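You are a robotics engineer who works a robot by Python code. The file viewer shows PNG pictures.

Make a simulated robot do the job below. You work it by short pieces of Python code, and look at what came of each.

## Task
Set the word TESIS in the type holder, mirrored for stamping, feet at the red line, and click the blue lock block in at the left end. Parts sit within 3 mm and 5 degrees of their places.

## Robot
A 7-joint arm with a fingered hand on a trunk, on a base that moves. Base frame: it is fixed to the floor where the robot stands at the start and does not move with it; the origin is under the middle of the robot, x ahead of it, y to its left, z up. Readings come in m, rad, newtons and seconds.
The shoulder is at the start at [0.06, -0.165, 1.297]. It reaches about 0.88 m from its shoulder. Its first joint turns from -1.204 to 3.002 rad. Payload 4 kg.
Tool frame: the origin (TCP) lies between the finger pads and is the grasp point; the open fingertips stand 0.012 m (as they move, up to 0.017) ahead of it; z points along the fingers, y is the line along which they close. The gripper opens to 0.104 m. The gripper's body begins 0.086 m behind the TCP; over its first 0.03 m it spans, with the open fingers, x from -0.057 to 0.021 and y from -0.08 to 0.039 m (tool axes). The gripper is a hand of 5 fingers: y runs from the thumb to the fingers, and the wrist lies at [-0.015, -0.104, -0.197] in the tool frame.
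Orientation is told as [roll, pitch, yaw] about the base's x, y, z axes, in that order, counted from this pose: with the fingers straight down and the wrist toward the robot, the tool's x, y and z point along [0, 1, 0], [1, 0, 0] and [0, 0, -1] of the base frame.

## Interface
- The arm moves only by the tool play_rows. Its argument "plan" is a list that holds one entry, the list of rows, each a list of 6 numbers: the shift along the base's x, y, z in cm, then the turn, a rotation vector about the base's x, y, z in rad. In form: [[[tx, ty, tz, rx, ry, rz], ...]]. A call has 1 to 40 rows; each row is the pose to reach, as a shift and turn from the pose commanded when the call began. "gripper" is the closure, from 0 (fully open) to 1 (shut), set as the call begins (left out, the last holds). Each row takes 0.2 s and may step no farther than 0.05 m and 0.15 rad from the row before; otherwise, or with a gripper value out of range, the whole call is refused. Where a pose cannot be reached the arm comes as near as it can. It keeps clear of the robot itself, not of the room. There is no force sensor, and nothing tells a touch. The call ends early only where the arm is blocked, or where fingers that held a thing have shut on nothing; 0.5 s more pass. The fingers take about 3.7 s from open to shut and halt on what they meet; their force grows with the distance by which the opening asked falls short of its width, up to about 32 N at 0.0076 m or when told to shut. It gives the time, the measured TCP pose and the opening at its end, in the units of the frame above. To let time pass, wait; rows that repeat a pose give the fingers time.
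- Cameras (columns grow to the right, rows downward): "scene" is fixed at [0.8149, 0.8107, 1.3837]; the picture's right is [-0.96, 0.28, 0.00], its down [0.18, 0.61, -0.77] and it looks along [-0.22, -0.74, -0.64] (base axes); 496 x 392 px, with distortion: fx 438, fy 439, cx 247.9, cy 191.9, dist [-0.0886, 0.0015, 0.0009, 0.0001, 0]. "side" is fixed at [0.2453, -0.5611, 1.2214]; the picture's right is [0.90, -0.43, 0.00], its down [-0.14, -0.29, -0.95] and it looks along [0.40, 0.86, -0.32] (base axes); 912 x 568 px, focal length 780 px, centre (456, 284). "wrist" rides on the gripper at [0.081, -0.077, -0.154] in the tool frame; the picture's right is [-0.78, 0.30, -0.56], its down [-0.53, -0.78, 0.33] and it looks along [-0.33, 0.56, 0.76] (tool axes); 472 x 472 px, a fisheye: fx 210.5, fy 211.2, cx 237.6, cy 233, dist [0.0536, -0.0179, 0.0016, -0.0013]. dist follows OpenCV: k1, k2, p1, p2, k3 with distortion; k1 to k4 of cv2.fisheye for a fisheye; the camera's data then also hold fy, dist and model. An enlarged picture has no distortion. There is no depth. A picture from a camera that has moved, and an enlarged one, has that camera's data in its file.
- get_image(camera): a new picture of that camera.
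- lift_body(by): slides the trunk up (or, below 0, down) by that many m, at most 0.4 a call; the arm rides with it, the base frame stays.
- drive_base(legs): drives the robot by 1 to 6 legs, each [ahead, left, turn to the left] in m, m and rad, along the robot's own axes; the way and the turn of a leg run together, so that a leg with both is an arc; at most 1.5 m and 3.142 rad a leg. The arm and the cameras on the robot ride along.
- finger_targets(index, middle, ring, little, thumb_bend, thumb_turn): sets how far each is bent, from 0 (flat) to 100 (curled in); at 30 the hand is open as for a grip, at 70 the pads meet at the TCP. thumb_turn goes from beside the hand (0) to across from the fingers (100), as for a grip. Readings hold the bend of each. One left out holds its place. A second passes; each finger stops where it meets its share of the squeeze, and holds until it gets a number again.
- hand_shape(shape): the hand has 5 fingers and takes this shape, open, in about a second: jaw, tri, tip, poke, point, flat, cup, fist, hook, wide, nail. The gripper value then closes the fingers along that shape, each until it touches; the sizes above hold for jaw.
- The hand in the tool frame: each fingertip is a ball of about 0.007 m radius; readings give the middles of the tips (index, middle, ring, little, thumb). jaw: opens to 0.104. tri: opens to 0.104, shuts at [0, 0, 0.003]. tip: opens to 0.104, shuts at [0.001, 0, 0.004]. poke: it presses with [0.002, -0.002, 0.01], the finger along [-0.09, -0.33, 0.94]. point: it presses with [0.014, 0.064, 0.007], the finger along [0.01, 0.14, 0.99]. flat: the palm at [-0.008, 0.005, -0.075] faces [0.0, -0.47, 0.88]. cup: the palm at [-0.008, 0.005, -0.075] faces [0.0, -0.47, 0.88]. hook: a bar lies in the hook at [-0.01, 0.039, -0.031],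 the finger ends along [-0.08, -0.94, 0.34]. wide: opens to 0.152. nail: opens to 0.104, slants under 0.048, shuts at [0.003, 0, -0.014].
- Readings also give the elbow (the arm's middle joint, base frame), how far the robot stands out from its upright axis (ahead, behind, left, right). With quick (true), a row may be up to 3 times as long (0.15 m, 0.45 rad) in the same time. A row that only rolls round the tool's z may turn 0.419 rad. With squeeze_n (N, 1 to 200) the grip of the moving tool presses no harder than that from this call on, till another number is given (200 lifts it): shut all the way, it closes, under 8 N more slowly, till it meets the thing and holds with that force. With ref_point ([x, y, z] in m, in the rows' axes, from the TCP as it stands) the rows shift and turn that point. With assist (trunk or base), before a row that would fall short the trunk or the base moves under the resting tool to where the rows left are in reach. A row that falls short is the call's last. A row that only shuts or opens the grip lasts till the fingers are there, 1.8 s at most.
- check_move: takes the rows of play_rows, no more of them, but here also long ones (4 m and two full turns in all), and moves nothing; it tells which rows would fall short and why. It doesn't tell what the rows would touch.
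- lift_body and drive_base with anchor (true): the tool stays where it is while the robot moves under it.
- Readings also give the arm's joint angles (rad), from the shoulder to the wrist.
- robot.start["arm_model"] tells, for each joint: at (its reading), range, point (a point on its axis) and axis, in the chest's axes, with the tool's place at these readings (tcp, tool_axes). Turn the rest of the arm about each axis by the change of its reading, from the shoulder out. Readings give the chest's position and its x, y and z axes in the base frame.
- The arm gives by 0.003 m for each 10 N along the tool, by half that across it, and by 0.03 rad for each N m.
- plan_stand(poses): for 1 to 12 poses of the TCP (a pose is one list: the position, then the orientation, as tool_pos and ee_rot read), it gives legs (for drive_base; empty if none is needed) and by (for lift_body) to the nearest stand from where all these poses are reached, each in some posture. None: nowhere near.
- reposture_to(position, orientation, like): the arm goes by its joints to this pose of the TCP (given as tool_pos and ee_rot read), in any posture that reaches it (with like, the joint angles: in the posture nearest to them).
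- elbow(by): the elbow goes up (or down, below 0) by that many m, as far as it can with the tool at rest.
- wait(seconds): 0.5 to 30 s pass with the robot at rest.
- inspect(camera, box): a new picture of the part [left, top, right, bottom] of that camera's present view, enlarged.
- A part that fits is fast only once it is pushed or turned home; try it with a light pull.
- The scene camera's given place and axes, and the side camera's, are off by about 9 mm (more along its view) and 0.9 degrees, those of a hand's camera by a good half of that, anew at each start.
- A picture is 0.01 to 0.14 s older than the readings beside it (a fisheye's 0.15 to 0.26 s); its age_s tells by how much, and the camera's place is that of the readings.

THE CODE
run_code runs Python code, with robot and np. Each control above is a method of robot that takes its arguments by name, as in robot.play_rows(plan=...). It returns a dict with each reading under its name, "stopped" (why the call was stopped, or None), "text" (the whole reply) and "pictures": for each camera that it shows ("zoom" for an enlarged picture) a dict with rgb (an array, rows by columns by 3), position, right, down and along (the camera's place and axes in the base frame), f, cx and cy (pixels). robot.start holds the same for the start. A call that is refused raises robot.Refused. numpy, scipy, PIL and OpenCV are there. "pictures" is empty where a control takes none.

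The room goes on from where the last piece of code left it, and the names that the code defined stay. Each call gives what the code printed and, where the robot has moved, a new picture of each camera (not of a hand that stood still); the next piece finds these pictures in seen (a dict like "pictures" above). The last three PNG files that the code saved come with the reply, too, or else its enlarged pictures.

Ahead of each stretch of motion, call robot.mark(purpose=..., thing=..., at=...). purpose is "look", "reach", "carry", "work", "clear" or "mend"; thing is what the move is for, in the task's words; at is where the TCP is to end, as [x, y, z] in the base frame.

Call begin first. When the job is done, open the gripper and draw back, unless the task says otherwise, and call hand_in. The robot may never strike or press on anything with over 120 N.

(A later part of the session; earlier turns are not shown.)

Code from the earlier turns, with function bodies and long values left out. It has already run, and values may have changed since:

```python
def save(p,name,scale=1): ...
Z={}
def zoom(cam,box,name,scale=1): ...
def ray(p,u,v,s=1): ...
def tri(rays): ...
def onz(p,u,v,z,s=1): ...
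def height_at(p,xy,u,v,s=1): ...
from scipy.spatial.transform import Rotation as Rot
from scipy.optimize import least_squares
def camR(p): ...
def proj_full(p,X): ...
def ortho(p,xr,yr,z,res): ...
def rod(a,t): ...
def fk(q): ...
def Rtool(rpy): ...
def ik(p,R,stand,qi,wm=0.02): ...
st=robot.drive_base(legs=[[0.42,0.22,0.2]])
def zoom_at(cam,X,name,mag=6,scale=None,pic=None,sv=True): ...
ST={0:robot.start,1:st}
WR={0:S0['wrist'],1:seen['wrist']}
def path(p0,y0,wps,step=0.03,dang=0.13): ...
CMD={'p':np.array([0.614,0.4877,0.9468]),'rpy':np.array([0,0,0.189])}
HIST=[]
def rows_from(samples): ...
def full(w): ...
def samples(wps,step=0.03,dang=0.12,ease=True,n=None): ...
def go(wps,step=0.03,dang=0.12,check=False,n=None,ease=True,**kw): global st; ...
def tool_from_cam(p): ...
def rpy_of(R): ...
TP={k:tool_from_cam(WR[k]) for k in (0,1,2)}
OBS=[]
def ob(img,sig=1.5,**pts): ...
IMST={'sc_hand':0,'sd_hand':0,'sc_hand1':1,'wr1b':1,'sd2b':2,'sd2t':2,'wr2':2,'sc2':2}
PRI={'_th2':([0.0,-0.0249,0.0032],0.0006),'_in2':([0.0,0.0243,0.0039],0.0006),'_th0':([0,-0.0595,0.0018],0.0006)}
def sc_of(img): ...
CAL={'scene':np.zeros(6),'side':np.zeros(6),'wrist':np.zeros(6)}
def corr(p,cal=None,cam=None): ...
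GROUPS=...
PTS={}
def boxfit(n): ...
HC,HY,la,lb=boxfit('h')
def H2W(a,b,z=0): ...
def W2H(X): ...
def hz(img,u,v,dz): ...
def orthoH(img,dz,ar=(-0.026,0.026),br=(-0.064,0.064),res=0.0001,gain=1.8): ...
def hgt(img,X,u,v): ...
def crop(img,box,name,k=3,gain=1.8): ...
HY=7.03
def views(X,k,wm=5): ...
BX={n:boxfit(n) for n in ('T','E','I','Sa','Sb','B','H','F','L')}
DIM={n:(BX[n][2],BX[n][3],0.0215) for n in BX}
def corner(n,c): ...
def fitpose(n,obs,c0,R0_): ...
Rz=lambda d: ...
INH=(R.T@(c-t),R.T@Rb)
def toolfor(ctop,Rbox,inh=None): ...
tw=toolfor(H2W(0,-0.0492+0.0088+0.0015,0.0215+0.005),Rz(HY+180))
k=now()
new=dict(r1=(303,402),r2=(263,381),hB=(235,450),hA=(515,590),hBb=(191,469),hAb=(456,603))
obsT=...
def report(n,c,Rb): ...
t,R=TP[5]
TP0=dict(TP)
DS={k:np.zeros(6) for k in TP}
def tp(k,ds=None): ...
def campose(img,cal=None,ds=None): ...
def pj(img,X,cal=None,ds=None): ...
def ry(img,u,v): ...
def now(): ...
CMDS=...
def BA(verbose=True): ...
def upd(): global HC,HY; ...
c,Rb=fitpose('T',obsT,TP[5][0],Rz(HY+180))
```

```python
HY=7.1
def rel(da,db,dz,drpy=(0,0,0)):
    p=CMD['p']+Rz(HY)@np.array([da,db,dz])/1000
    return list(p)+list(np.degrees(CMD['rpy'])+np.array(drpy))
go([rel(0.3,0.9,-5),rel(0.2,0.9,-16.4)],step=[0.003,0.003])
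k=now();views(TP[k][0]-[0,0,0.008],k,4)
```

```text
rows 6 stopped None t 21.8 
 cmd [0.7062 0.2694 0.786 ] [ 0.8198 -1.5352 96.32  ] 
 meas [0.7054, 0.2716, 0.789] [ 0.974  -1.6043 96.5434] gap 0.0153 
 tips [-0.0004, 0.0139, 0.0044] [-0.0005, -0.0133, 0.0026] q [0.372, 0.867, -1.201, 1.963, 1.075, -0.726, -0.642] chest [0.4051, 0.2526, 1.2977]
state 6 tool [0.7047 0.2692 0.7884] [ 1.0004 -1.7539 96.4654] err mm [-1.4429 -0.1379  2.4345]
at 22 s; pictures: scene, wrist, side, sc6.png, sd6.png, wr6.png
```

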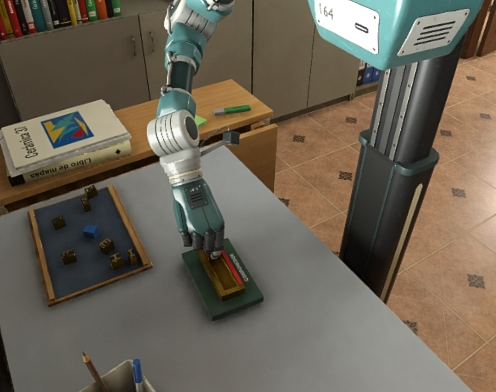

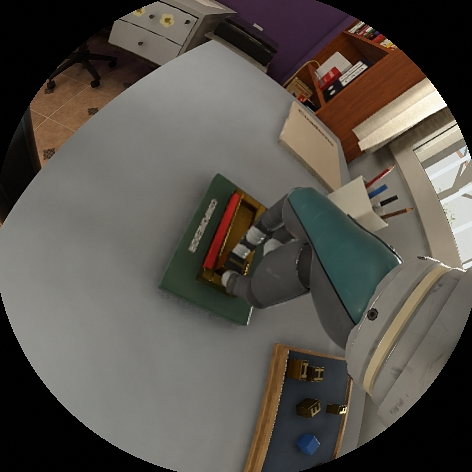

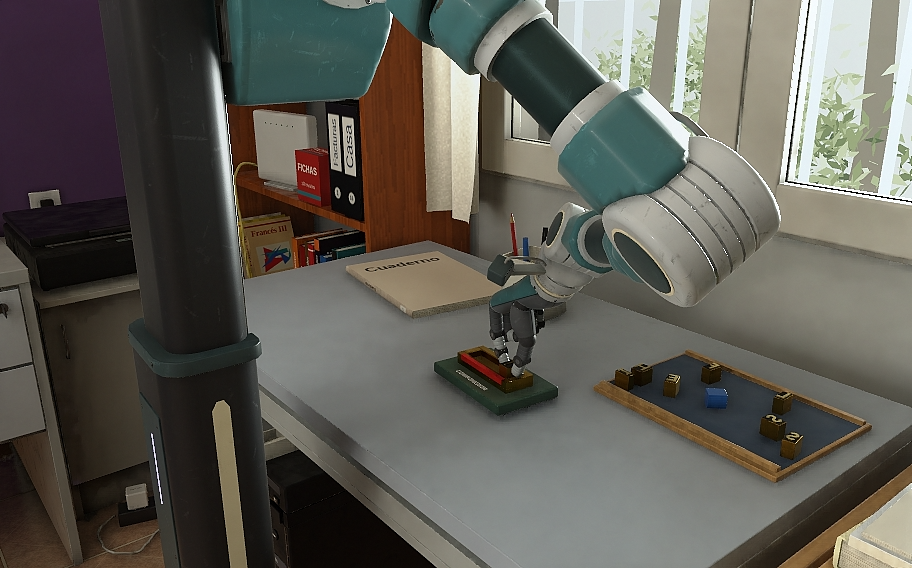

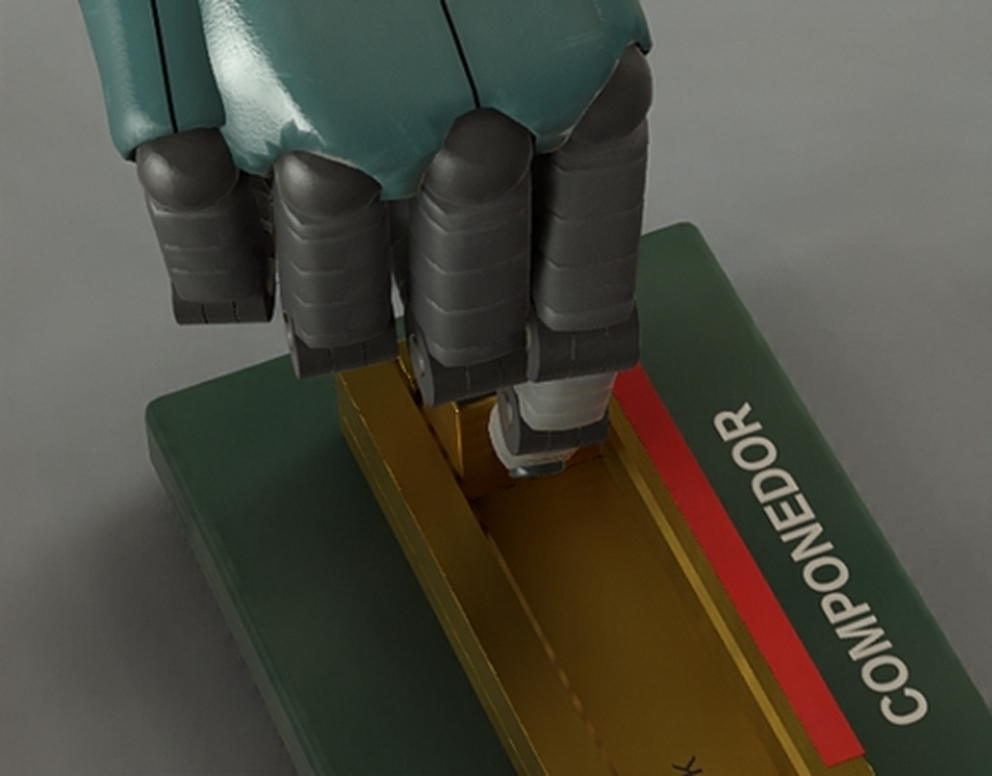

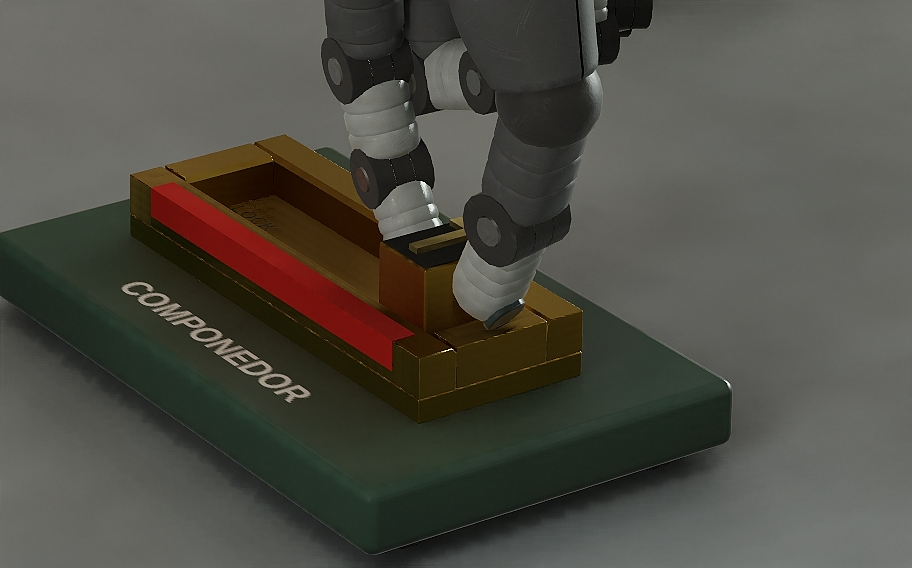

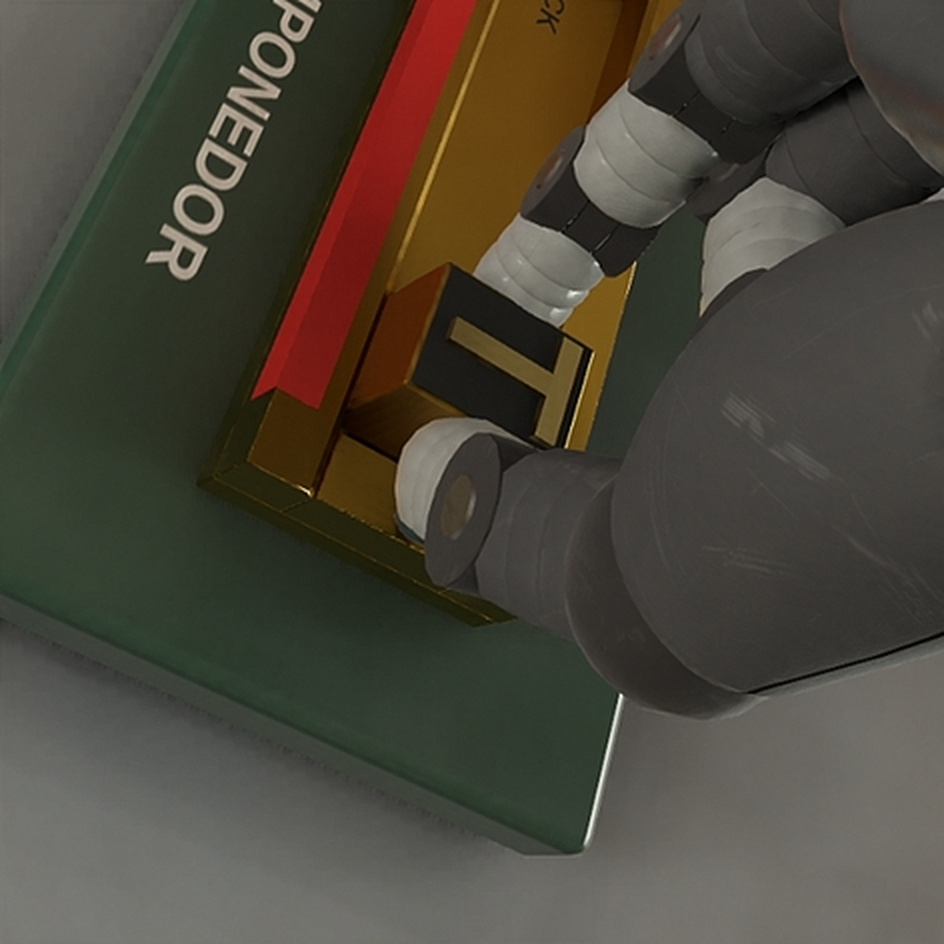

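```python
def refine(k,obs):
    def f(x):
        ds={k:x}
        return np.concatenate([(pj(im,PTS[n],None,ds)[0]-uv)/2 for im,d in obs.items() for n,uv in d.items()]+[x[:3]/0.0013,x[3:]/0.003,(TP0[k][0]+x[:3]-ST[k]['tool_pos'])/0.001])
    s=least_squares(f,np.zeros(6),x_scale=0.001);DS[k]=s.x;TP[k]=tp(k)
    print('state',k,TP[k][0],rpy_of(TP[k][1]),'vs cmd',1000*(TP[k][0]-CMDS[k][0]),'res',np.abs(s.fun).max().round(2))
refine(6,{'wr6':dict(r1=(318,409),r2=(276,387),hB=(246,461),hBb=(197,484),hAb=(474,627))})
c,Rb=fitpose('T',{'wr6':dict(t1=(448,263),t2=(593,351),t4=(407,382)),'sd6':dict(t1=(381,241),t4=(426,268)),'sc6':dict(t2=(455,404))},TP[6][0],Rz(HY+180));report('T',c,Rb)
```

```text
state 6 [0.7049 0.2709 0.7885] [ 0.9632 -1.7656 96.5405] vs cmd [-1.2984  1.5768  2.4801] res 1.32
T top centre [0.7027 0.2714 0.7899] rpy [   0.7713    0.2083 -173.0699] res 1.39
top [ -0.2861 -38.4643  14.3033] bottom [ -0.2088 -38.7539  -7.1946] rpy in holder [  0.7713   0.2083 179.8301]
at 22 s; pictures: none, as the robot has not moved
```

```python
go([rel(0.2,-0.4,-2.2)],n=1)
k=now();views(TP[k][0]-[0,0,0.008],k,4)
```

```text
rows 1 stopped None t 22.3 
 cmd [0.7064 0.269  0.7838] [ 0.8198 -1.5352 96.32  ] 
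 meas [0.706, 0.27, 0.7872] [ 0.974  -1.6043 96.4288] gap 0.0156 
 tips [-0.0004, 0.0139, 0.0044] [0.0006, -0.013, 0.0018] q [0.375, 0.866, -1.201, 1.958, 1.08, -0.728, -0.646] chest [0.4058, 0.2522, 1.2972]
state 7 tool [0.7066 0.2706 0.7884] [ 1.0487 -1.6592 96.2912] err mm [0.1788 1.5615 4.6344]
at 22 s; pictures: scene, wrist, side, sc7.png, sd7.png, wr7.png
```

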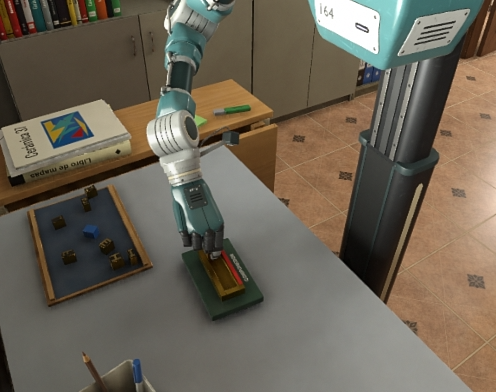

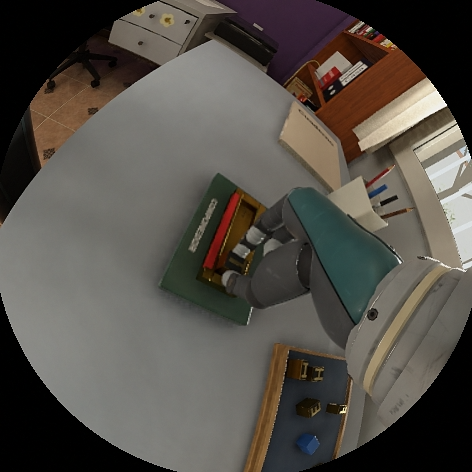

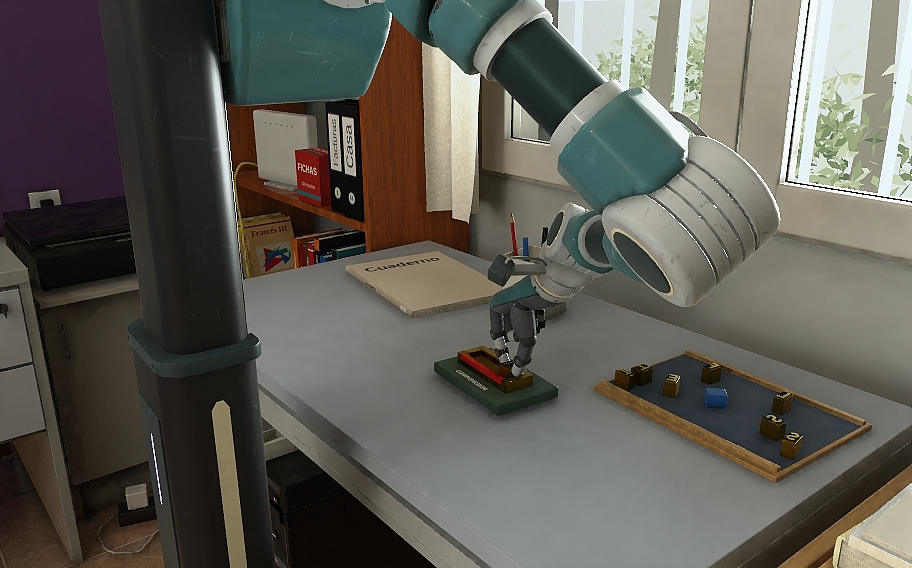

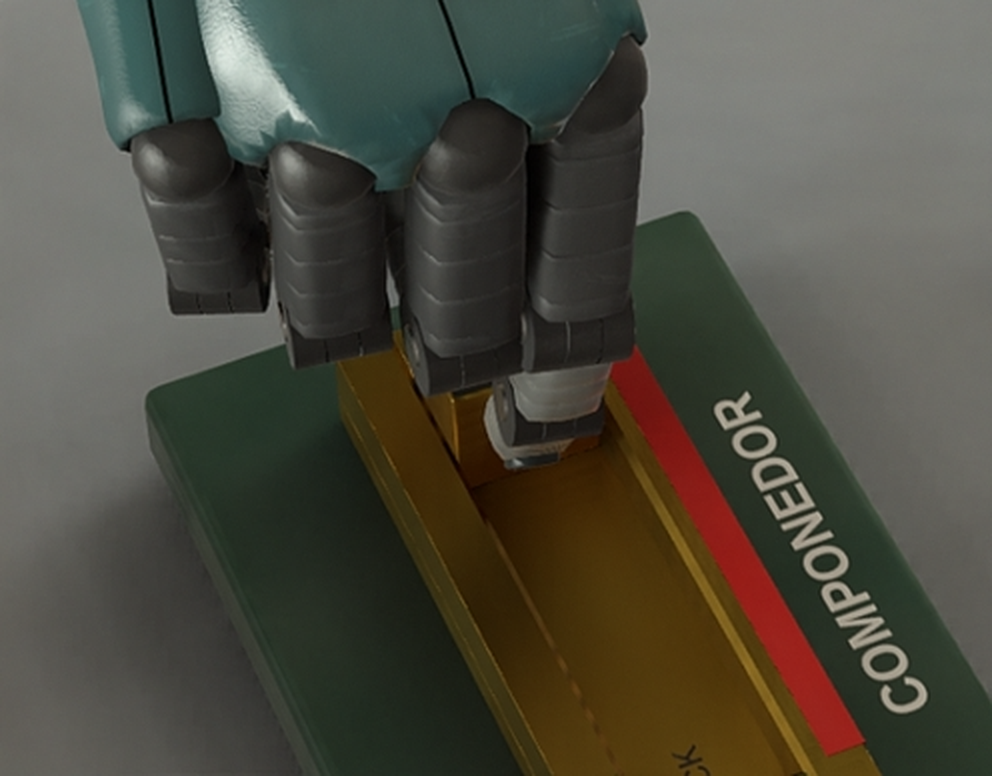

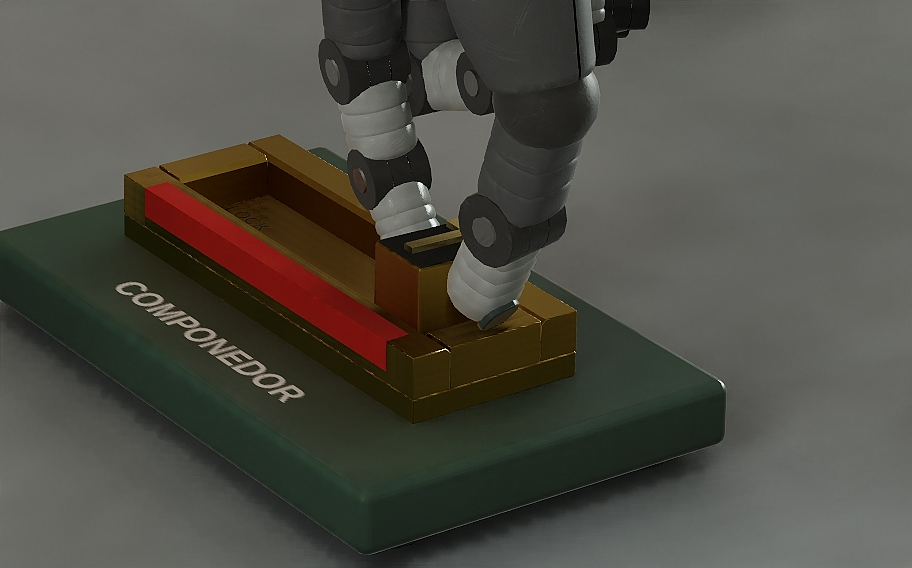

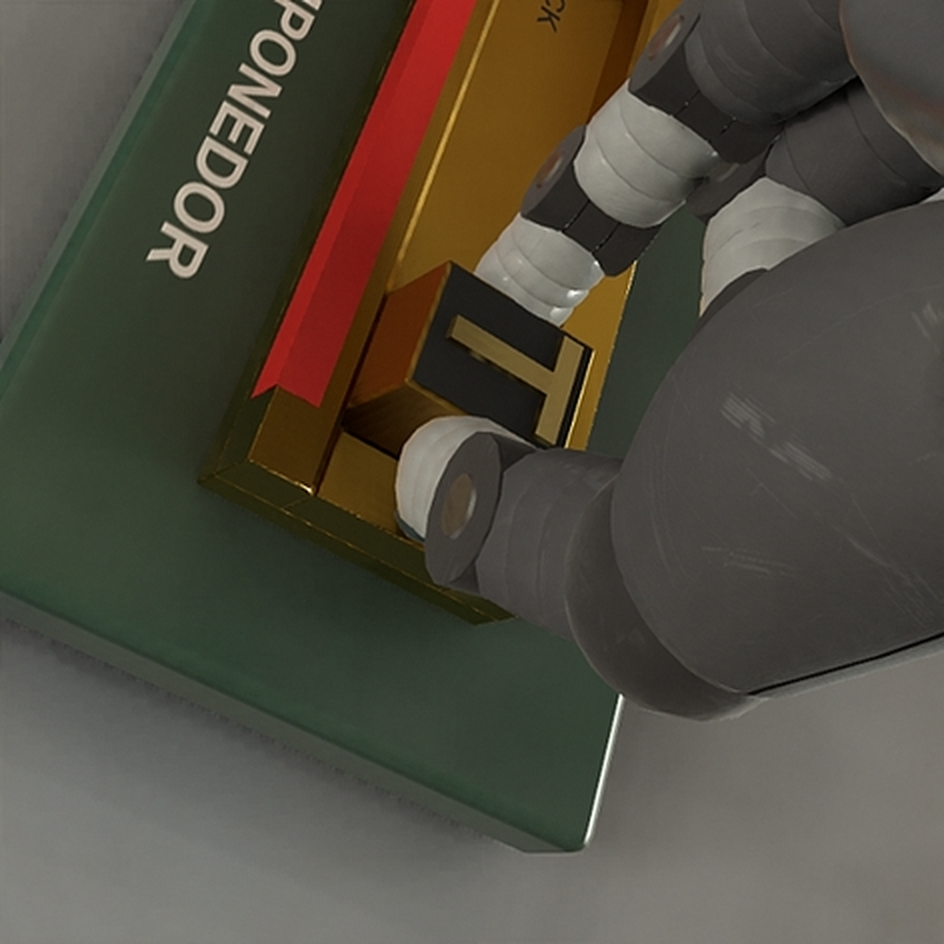

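```python
def grasp_pose(n,yaw,dz=0.0005,dy=-0.0012):
    c=BX[n][0];p=c+Rz(yaw)@np.array([dy,0,dz]);return [float(p[0]),float(p[1]),float(p[2]),yaw]
def up(w,dz): w=list(w);w[2]+=dz;return w
robot.mark(purpose='clear',thing='type T',at=[float(x) for x in rel(0,0,25)[:3]])
go([rel(0,0.8,4.5)],n=2,gripper=0.67)
gE=grasp_pose('E',BX['E'][1])
robot.mark(purpose='reach',thing='type E',at=gE[:3])
go([rel(0,0,22),[0.74,0.255,0.822,88],[0.875,0.184,0.812,41],up(gE,0.018),gE],step=[0.012,0.03,0.035,0.015,0.007])
k=now();views(TP[k][0]-[0,0,0.005],k,4)
zoom_at('scene',H2W(0,0,0),'scH');zoom_at('side',H2W(0,0,0),'sdH');save(Z['wr%d'%k],'wr.png',2)
```

```text
rows 2 stopped None t 23.2 
 cmd [0.7063 0.2698 0.7883] [ 0.8198 -1.5352 96.32  ] 
 meas [0.7059, 0.2699, 0.7887] [ 0.974  -1.6043 96.4288] gap 0.0218 
 tips [0.0006, 0.0192, 0.0034] [0.0, -0.0173, 0.0032] q [0.374, 0.867, -1.201, 1.963, 1.079, -0.73, -0.642] chest [0.4056, 0.2528, 1.2972]
rows 19 stopped None t 27.5 
 cmd [0.8936 0.1744 0.77  ] [ 0.      0.     36.9395] 
 meas [0.8935, 0.1752, 0.771] [ 0.1719 -0.1146 36.9558] gap 0.0351 
 tips [0.0003, 0.024, 0.0042] [-0.0001, -0.0249, 0.0035] q [0.215, 0.817, -0.784, 1.724, 0.555, -0.695, 0.3] chest [0.4059, 0.2524, 1.2972]
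state 8 tool [0.8936 0.1758 0.7711] [ 0.201  -0.1687 36.9707] err mm [-0.0787  1.4382  1.1532]
at 28 s; pictures: scene, wrist, side, scH.png, sdH.png, wr.png
```

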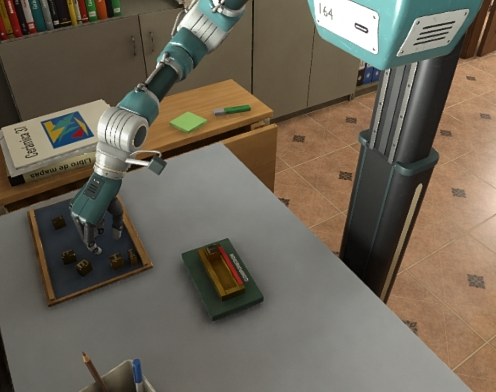

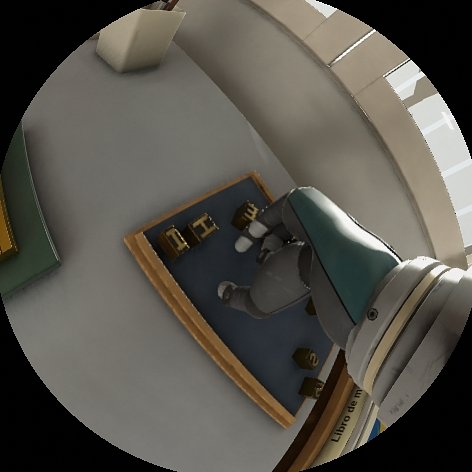

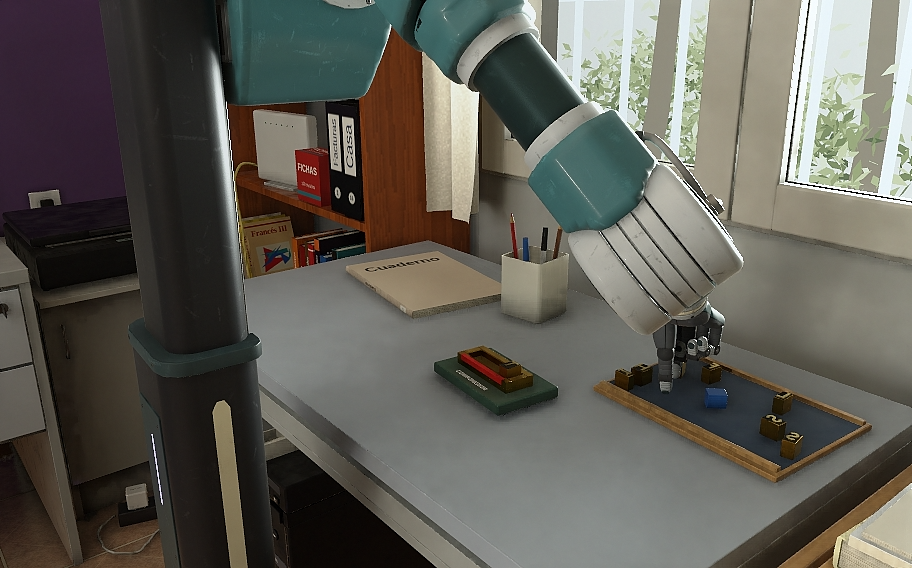

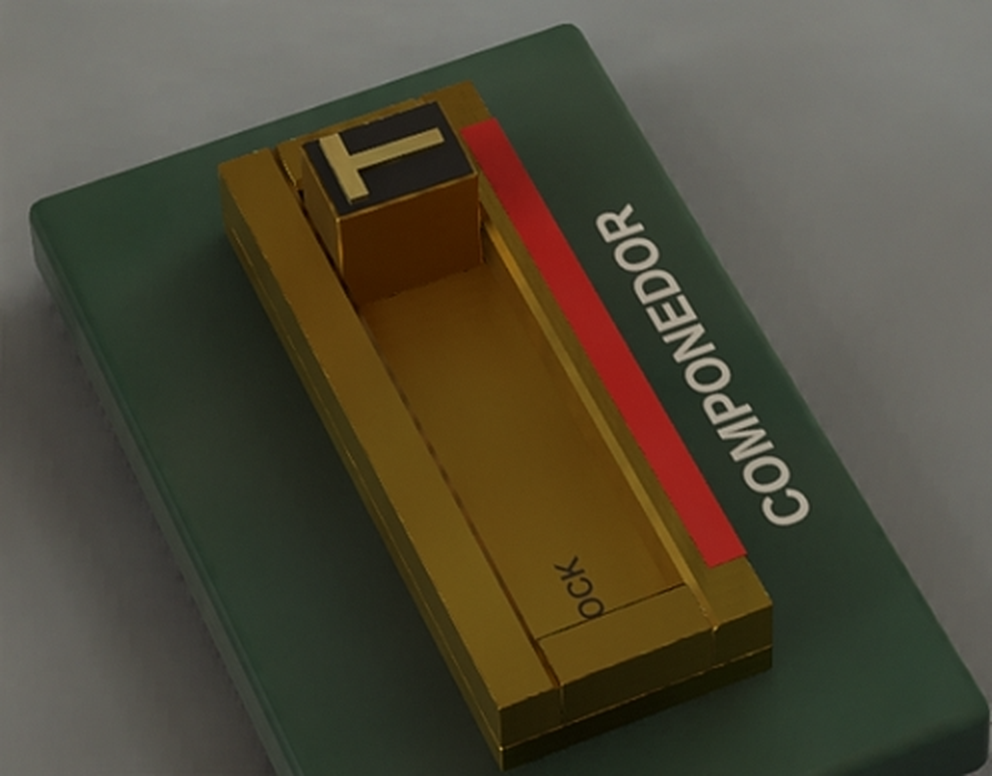

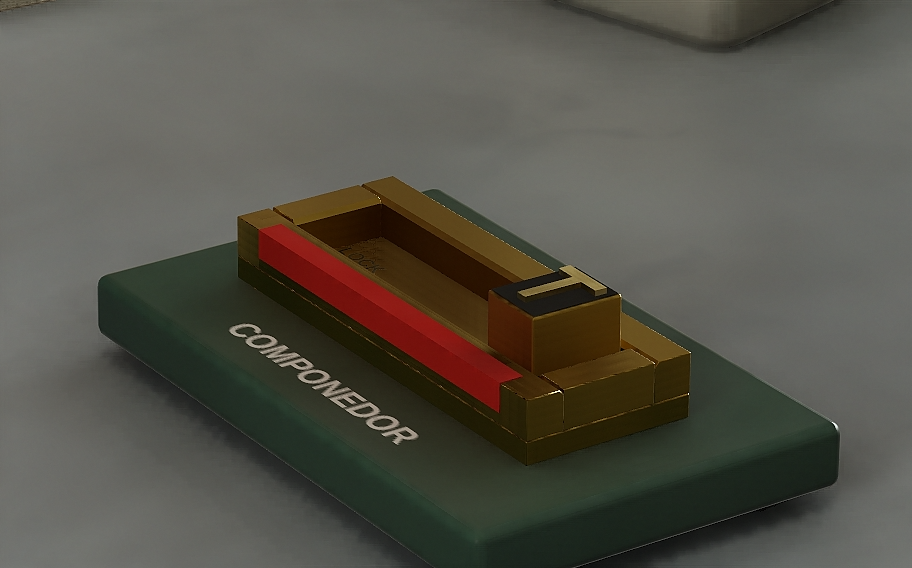

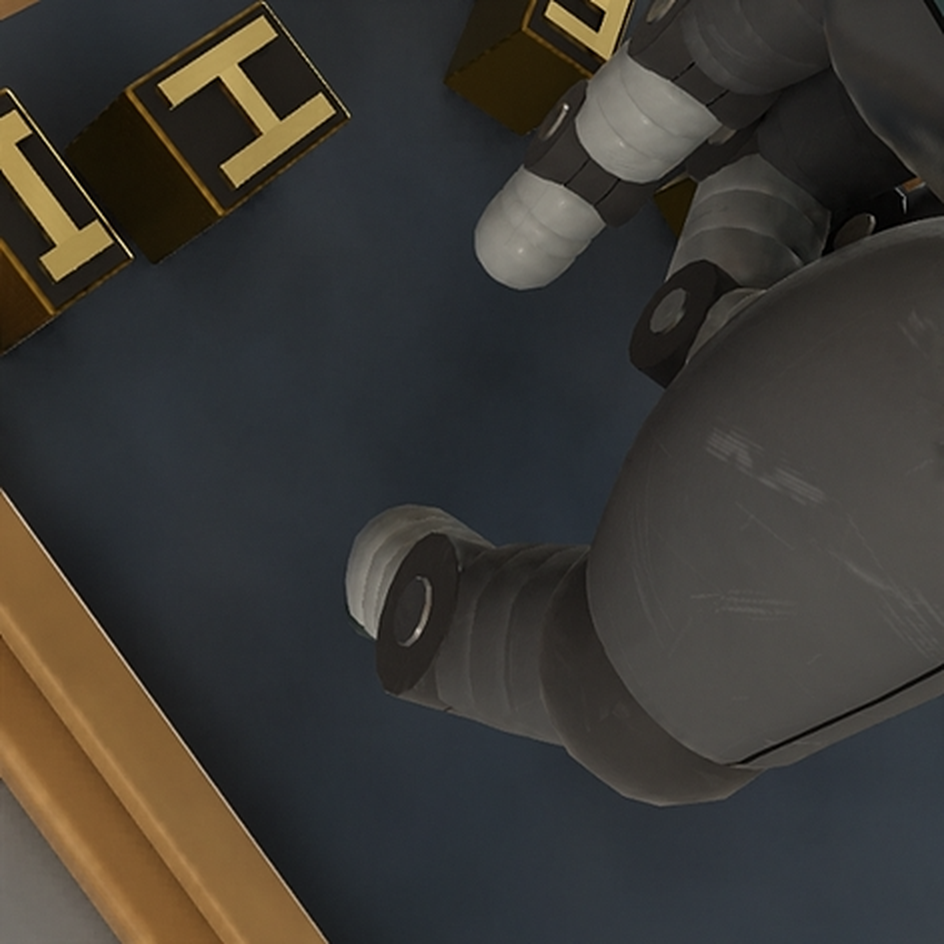

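```python
zoom('scene',[45,225,128,290],'scE',2);Z['scE']['cam']='scene'
zoom('wrist',[205,180,285,260],'wrE',2);Z['wrE']['cam']='wrist';IMST['wrE']=8
zoom('side',[600,330,752,425],'sdE');Z['sdE']['cam']='side'
keep=dict(CMD);CMD.update(HIST[-2][0])
S=samples([rel(0,0,22),[0.74,0.255,0.822,88],[0.875,0.184,0.812,41],up(gE,0.018),gE],step=[0.012,0.03,0.035,0.015,0.007]);CMD.update(keep)
print(np.c_[S[:,:3],np.degrees(S[:,3:])])
c,Rb=fitpose('T',{'scH':dict(t1=(477,172),t2=(339,219),t3=(301,147),t4=(438,100)),'sdH':dict(t1=(489,290),t4=(533,318),t3=(621,294))},H2W(0,-0.04,0.012),Rz(HY+180));report('T',c,Rb)
```

```text
scE (388, 496, 3) {'position': array([0.8149, 0.8107, 1.3837]), 'right': array([-0.9586,  0.2846,  0.    ]), 'down': array([ 0.1824,  0.6143, -0.7677]), 'along': array([-0.2185, -0.7359, -0.6408]), 'f': 2492.7, 'cx': 1183.1, 'cy': -185.9, 'age_s': 0.087}
wrE (472, 472, 3) {'position': array([0.7835, 0.1939, 0.9249]), 'right': array([ 0.7048, -0.443 ,  0.554 ]), 'down': array([-0.298 , -0.8937, -0.3355]), 'along': array([ 0.6438,  0.0715, -0.7618]), 'f': 1204.2, 'cx': 191.4, 'cy': 313.3, 'age_s': 0.176}
sdE (568, 912, 3) {'position': array([ 0.2453, -0.5611,  1.2214]), 'right': array([ 0.9041, -0.4273,  0.    ]), 'down': array([-0.137 , -0.2899, -0.9472]), 'along': array([ 0.4048,  0.8564, -0.3206]), 'f': 4665.3, 'cx': -859.4, 'cy': -275.0, 'age_s': 0.063}
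[[ 0.7063  0.2698  0.795   0.8198 -1.5352 96.32  ]
 [ 0.7063  0.2698  0.8016  0.8198 -1.5352 96.32  ]
 [ 0.7063  0.2698  0.8082  0.8198 -1.5352 96.32  ]
 [ 0.7137  0.2666  0.8157  0.58   -1.0861 94.5864]
 [ 0.7381  0.2559  0.8219  0.0084 -0.0158 88.5358]
 [ 0.7577  0.2464  0.8219  0.      0.     82.614 ]
 [ 0.7791  0.2355  0.8214  0.      0.     75.4119]
 [ 0.8013  0.2239  0.8205  0.      0.     67.3232]
 [ 0.8232  0.2121  0.8192  0.      0.     59.0427]
 [ 0.8434  0.2011  0.8173  0.      0.     51.424 ]
 [ 0.8605  0.1917  0.815   0.      0.     45.2982]
 [ 0.8738  0.1846  0.8123  0.      0.     41.2852]
 [ 0.8847  0.179   0.8048  0.      0.     38.8175]
 [ 0.8922  0.1751  0.7932  0.      0.     37.2283]
 [ 0.8936  0.1744  0.7856  0.      0.     36.9395]
 [ 0.8936  0.1744  0.7802  0.      0.     36.9395]
 [ 0.8936  0.1744  0.776   0.      0.     36.9395]
 [ 0.8936  0.1744  0.7726  0.      0.     36.9395]
 [ 0.8936  0.1744  0.77    0.      0.     36.9395]]
T top centre [0.7033 0.2721 0.7876] rpy [  -0.3926   -0.3024 -173.3775] res 0.4
top [  0.3732 -37.9014  11.9623] bottom [  0.261  -37.7531  -9.5369] rpy in holder [ -0.3926  -0.3024 179.5225]
at 28 s; pictures: scE.png, wrE.png, sdE.png
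```

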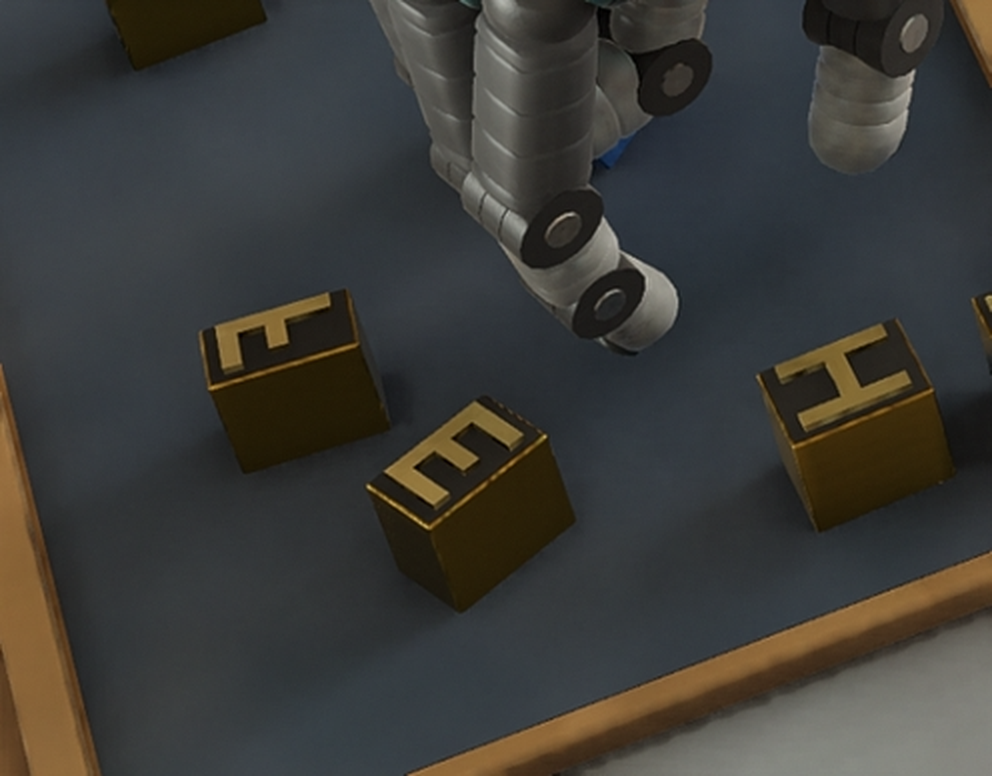

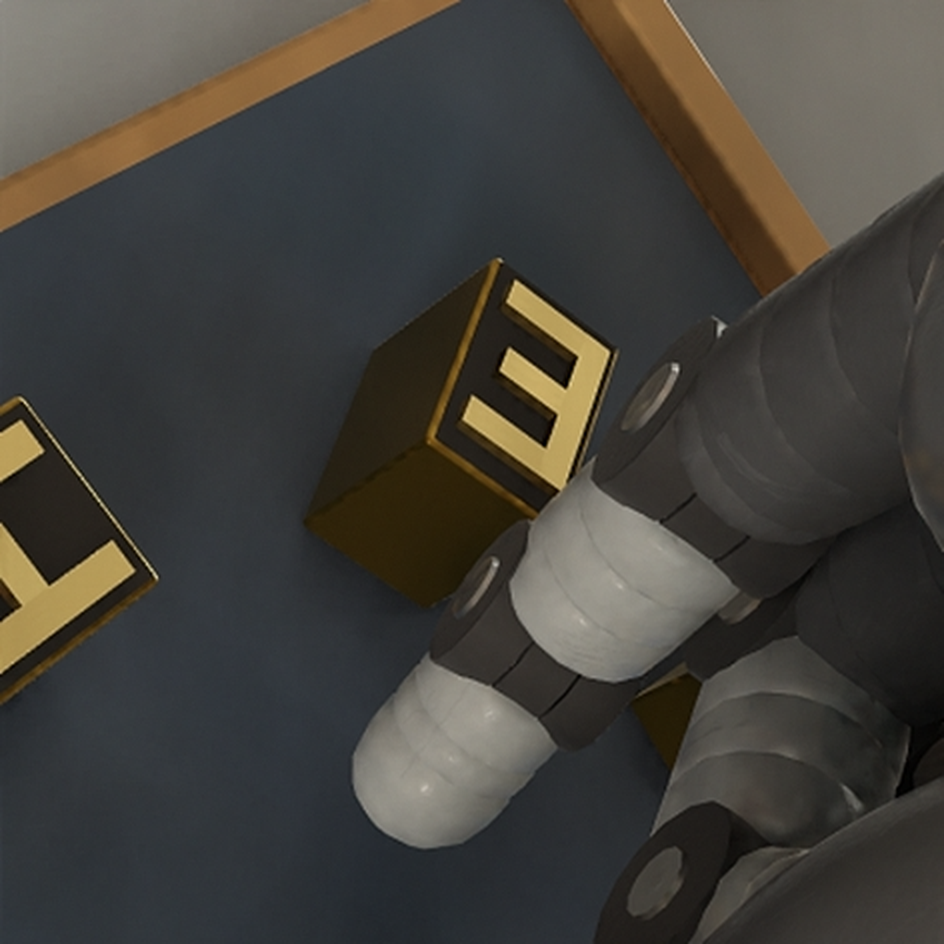

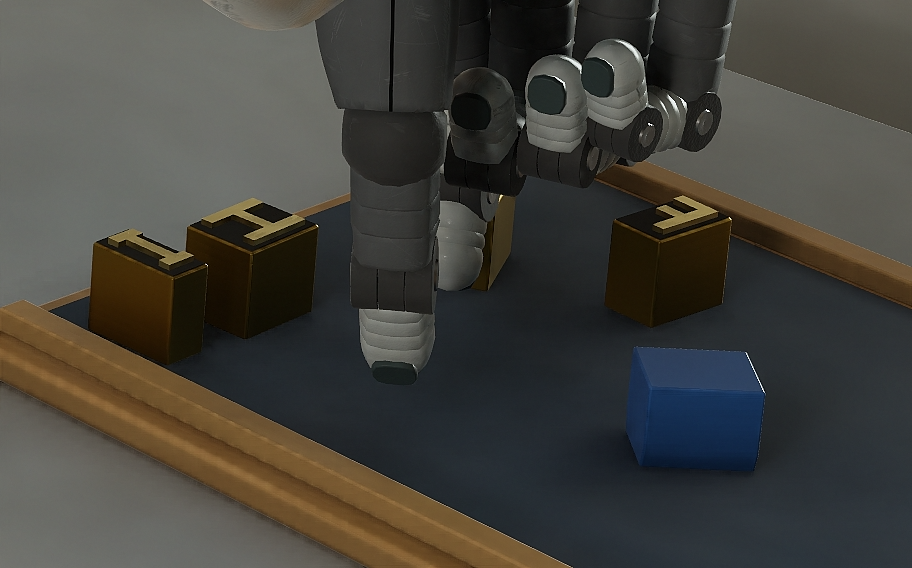

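```python
refine(8,{'wr8':dict(H1=(352,116),H2=(221,213),H3=(130,90),I1=(133,257),I2=(53,312))})
c,Rb=fitpose('E',{'scE':dict(t1=(366,487),t2=(484,395),t3=(547,435),t4=(430,529),b4=(460,611),b3=(576,519)),'wrE':dict(t4=(499,259),t1=(618,351),t3=(430,440),b3=(304,523))},BX['E'][0],Rz(37))
print(c-BX['E'][0]);print([ (n,pj('scE',PTS[n])) for n in ('F1','F3','H1','H3')])
def setbox(n,c,Rb): BX[n]=(np.r_[c[:2],BX[n][0][2]],np.degrees(np.arctan2(Rb[1,0],Rb[0,0])),BX[n][2],BX[n][3])
setbox('E',c,Rb)
gE=grasp_pose('E',BX['E'][1]);print(gE)
robot.mark(purpose='mend',thing='type E',at=gE[:3])
go([rel(0,0,24),[(CMD['p'][0]+gE[0])/2,(CMD['p'][1]+gE[1])/2,0.803,gE[3]],up(gE,0.021)],step=[0.01,0.016,0.014])
k=now();views(TP[k][0]-[0,0,0.015],k,4)
```

```text
state 8 [0.8931 0.1749 0.7713] [ 0.2009 -0.1691 36.9936] vs cmd [-0.5882  0.5879  1.2761] res 1.18
E top centre [0.9412 0.2178 0.7693] rpy [ 0.1203  0.228  36.8822] res 1.58
[ 0.0466  0.0428 -0.0002]
[('F1', array([[200.3206, 332.8182]])), ('F3', array([[360.4896, 342.7955]])), ('H1', array([[758.0821, 375.0608]])), ('H3', array([[933.5914, 390.2258]]))]
[0.9402848261493776, 0.21712831537167646, 0.7699890301221968, np.float64(36.88217276070575)]
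rows 7 stopped None t 29.4 
 cmd [0.9403 0.2171 0.791 ] [ 0.      0.     36.8822] 
 meas [0.9396, 0.218, 0.791] [ 0.1719  0.     36.9558] gap 0.0351 
 tips [0.0003, 0.024, 0.0042] [-0.0001, -0.0249, 0.0035] q [0.37, 0.693, -0.808, 1.627, 0.593, -0.796, 0.253] chest [0.4068, 0.2527, 1.2966]
state 9 tool [0.9399 0.2183 0.7907] [ 0.0642 -0.1773 36.8441] err mm [-0.4161  1.1454 -0.2421]
at 29 s; pictures: scene, wrist, side, sc9.png, sd9.png, wr9.png
```

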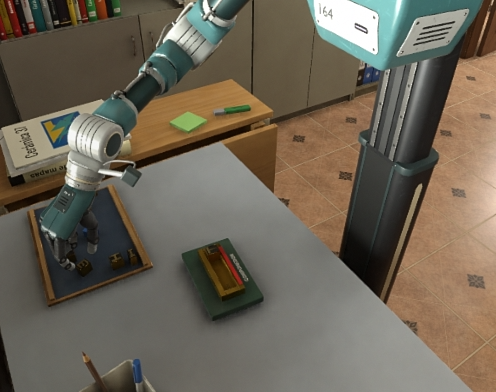

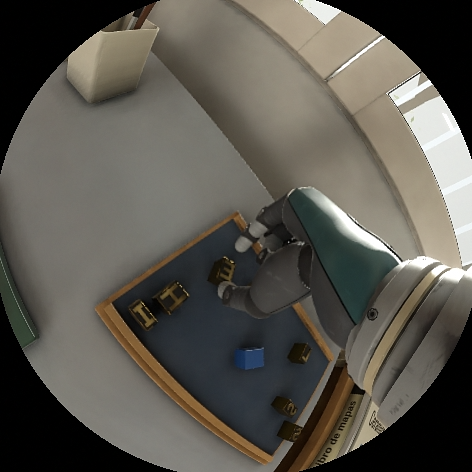

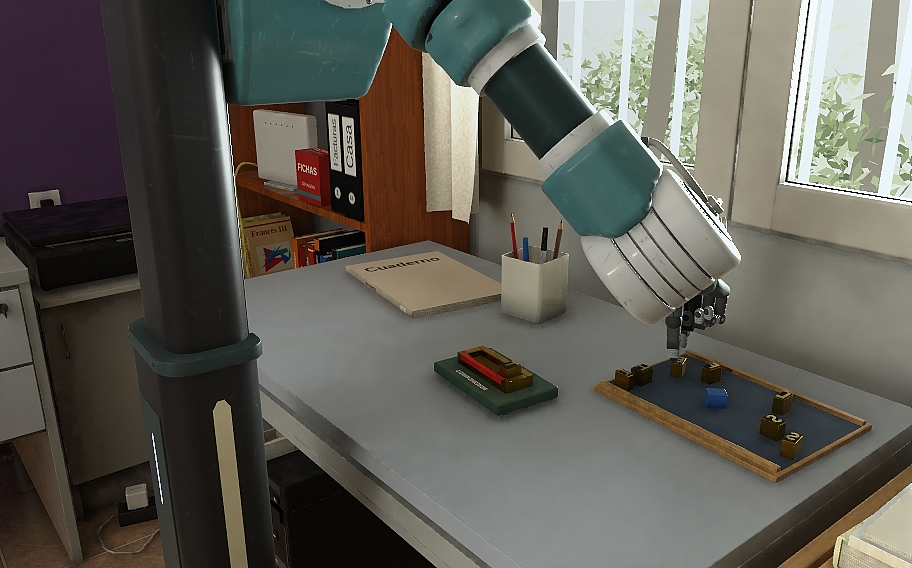

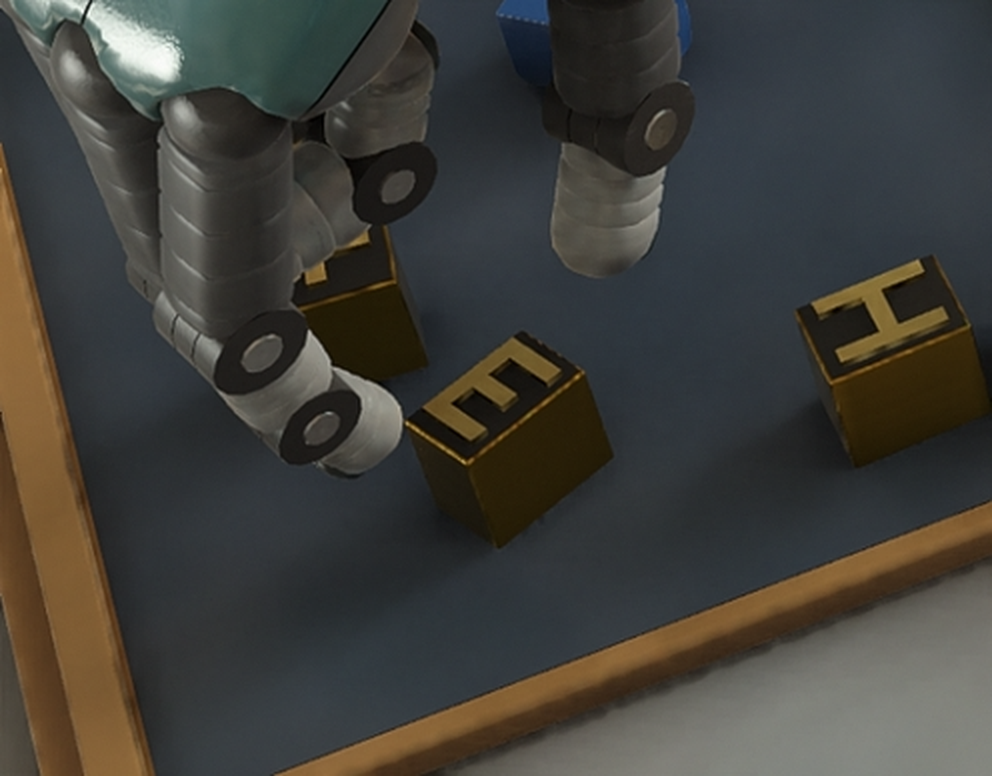

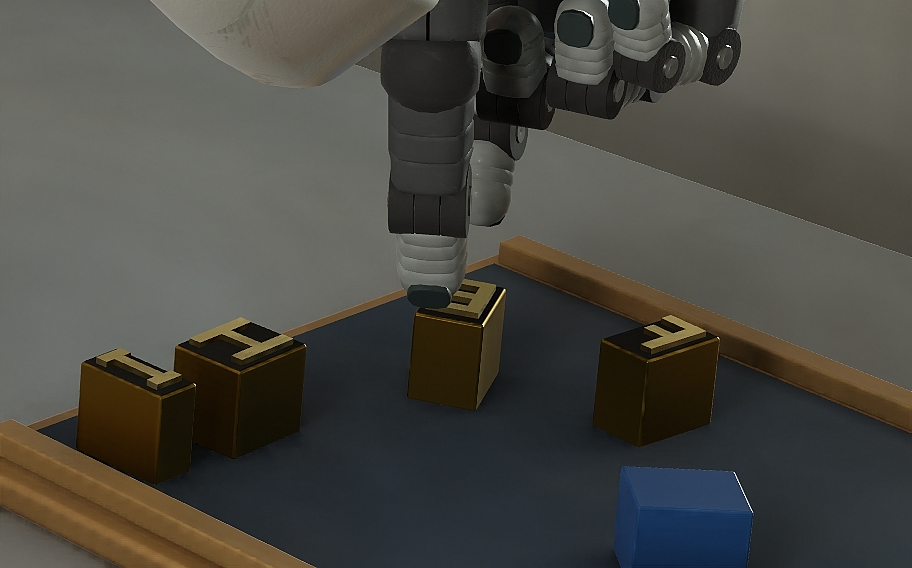

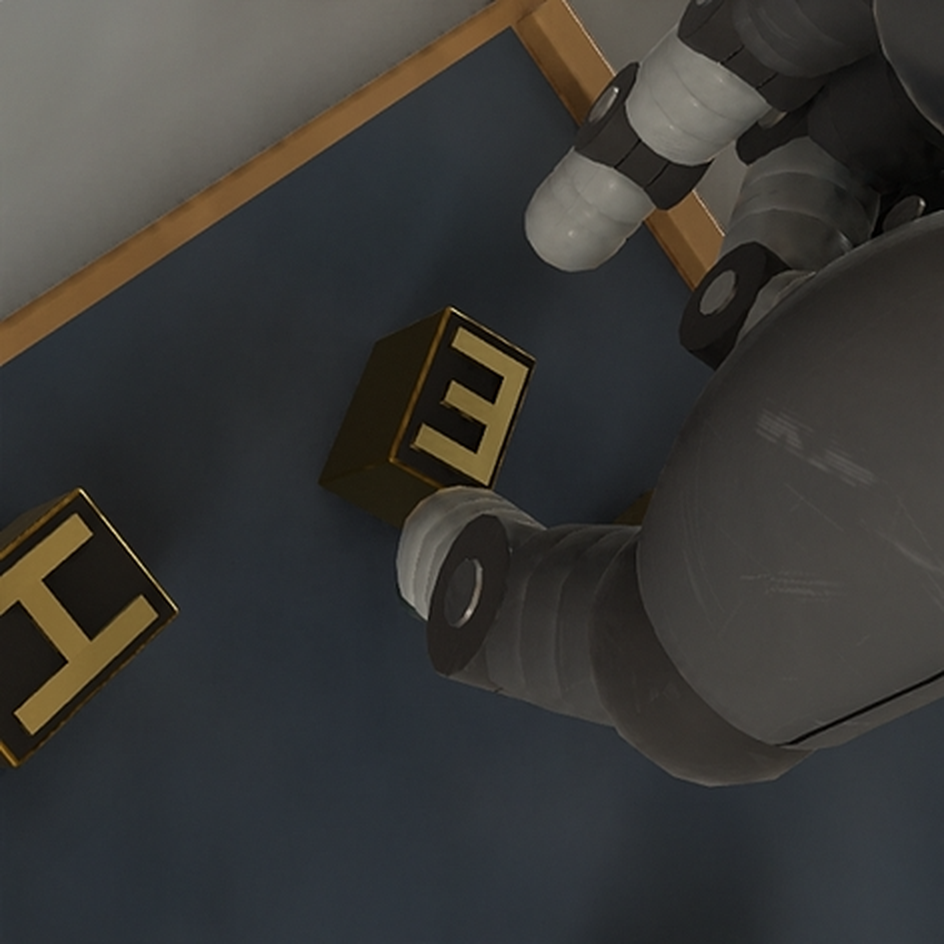

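```python
c,Rb=fitpose('E',{'sc9':dict(t1=(405,423),t2=(523,331),t3=(585,371),t4=(469,464)),'sd9':dict(t1=(506,289),t2=(484,328),t3=(414,314),b2=(476,411),b3=(407,397))},BX['E'][0],Rz(37));setbox('E',c,Rb)
def setcorners(n,c,Rb,tag):
    for i in '1234':
        for tb in 'tb': PTS[tag+tb+i]=c+Rb@corner(n,tb+i)
setcorners('E',c,Rb,'X')
refine(9,{'wr9':dict(H1=(179,610),H4=(81,487),H2=(16,767),Xt4=(450,307),Xt1=(536,361),Xt3=(392,461))})
gE=grasp_pose('E',BX['E'][1])
CMD['p']=CMD['p']+np.array([-0.0006,0.0006,0.0003])
robot.mark(purpose='reach',thing='type E',at=gE[:3])
go([up(gE,0.013),gE],step=0.006)
k=now();views(TP[k][0]-[0,0,0.005],k,4)
```

```text
E top centre [0.9412 0.2178 0.7693] rpy [ 0.4273 -0.4218 37.4877] res 1.19
state 9 [0.9401 0.2186 0.7907] [ 0.0719 -0.1793 36.9714] vs cmd [-0.2347  1.494  -0.304 ] res 0.78
rows 4 stopped None t 30.9 
 cmd [0.9403 0.2171 0.77  ] [ 0.      0.     37.4877] 
 meas [0.9387, 0.2157, 0.7705] [ 0.2292 -0.1146 37.5287] gap 0.0351 
 tips [0.0003, 0.024, 0.0042] [-0.0001, -0.0249, 0.0035] q [0.36, 0.675, -0.822, 1.564, 0.599, -0.74, 0.22] chest [0.4067, 0.2526, 1.2966]
state 10 tool [0.9388 0.2171 0.7692] [ 0.1594 -0.1223 37.4444] err mm [-1.4898  0.0726 -0.7505]
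at 31 s; pictures: scene, wrist, side, sc10.png, sd10.png, wr10.png
```

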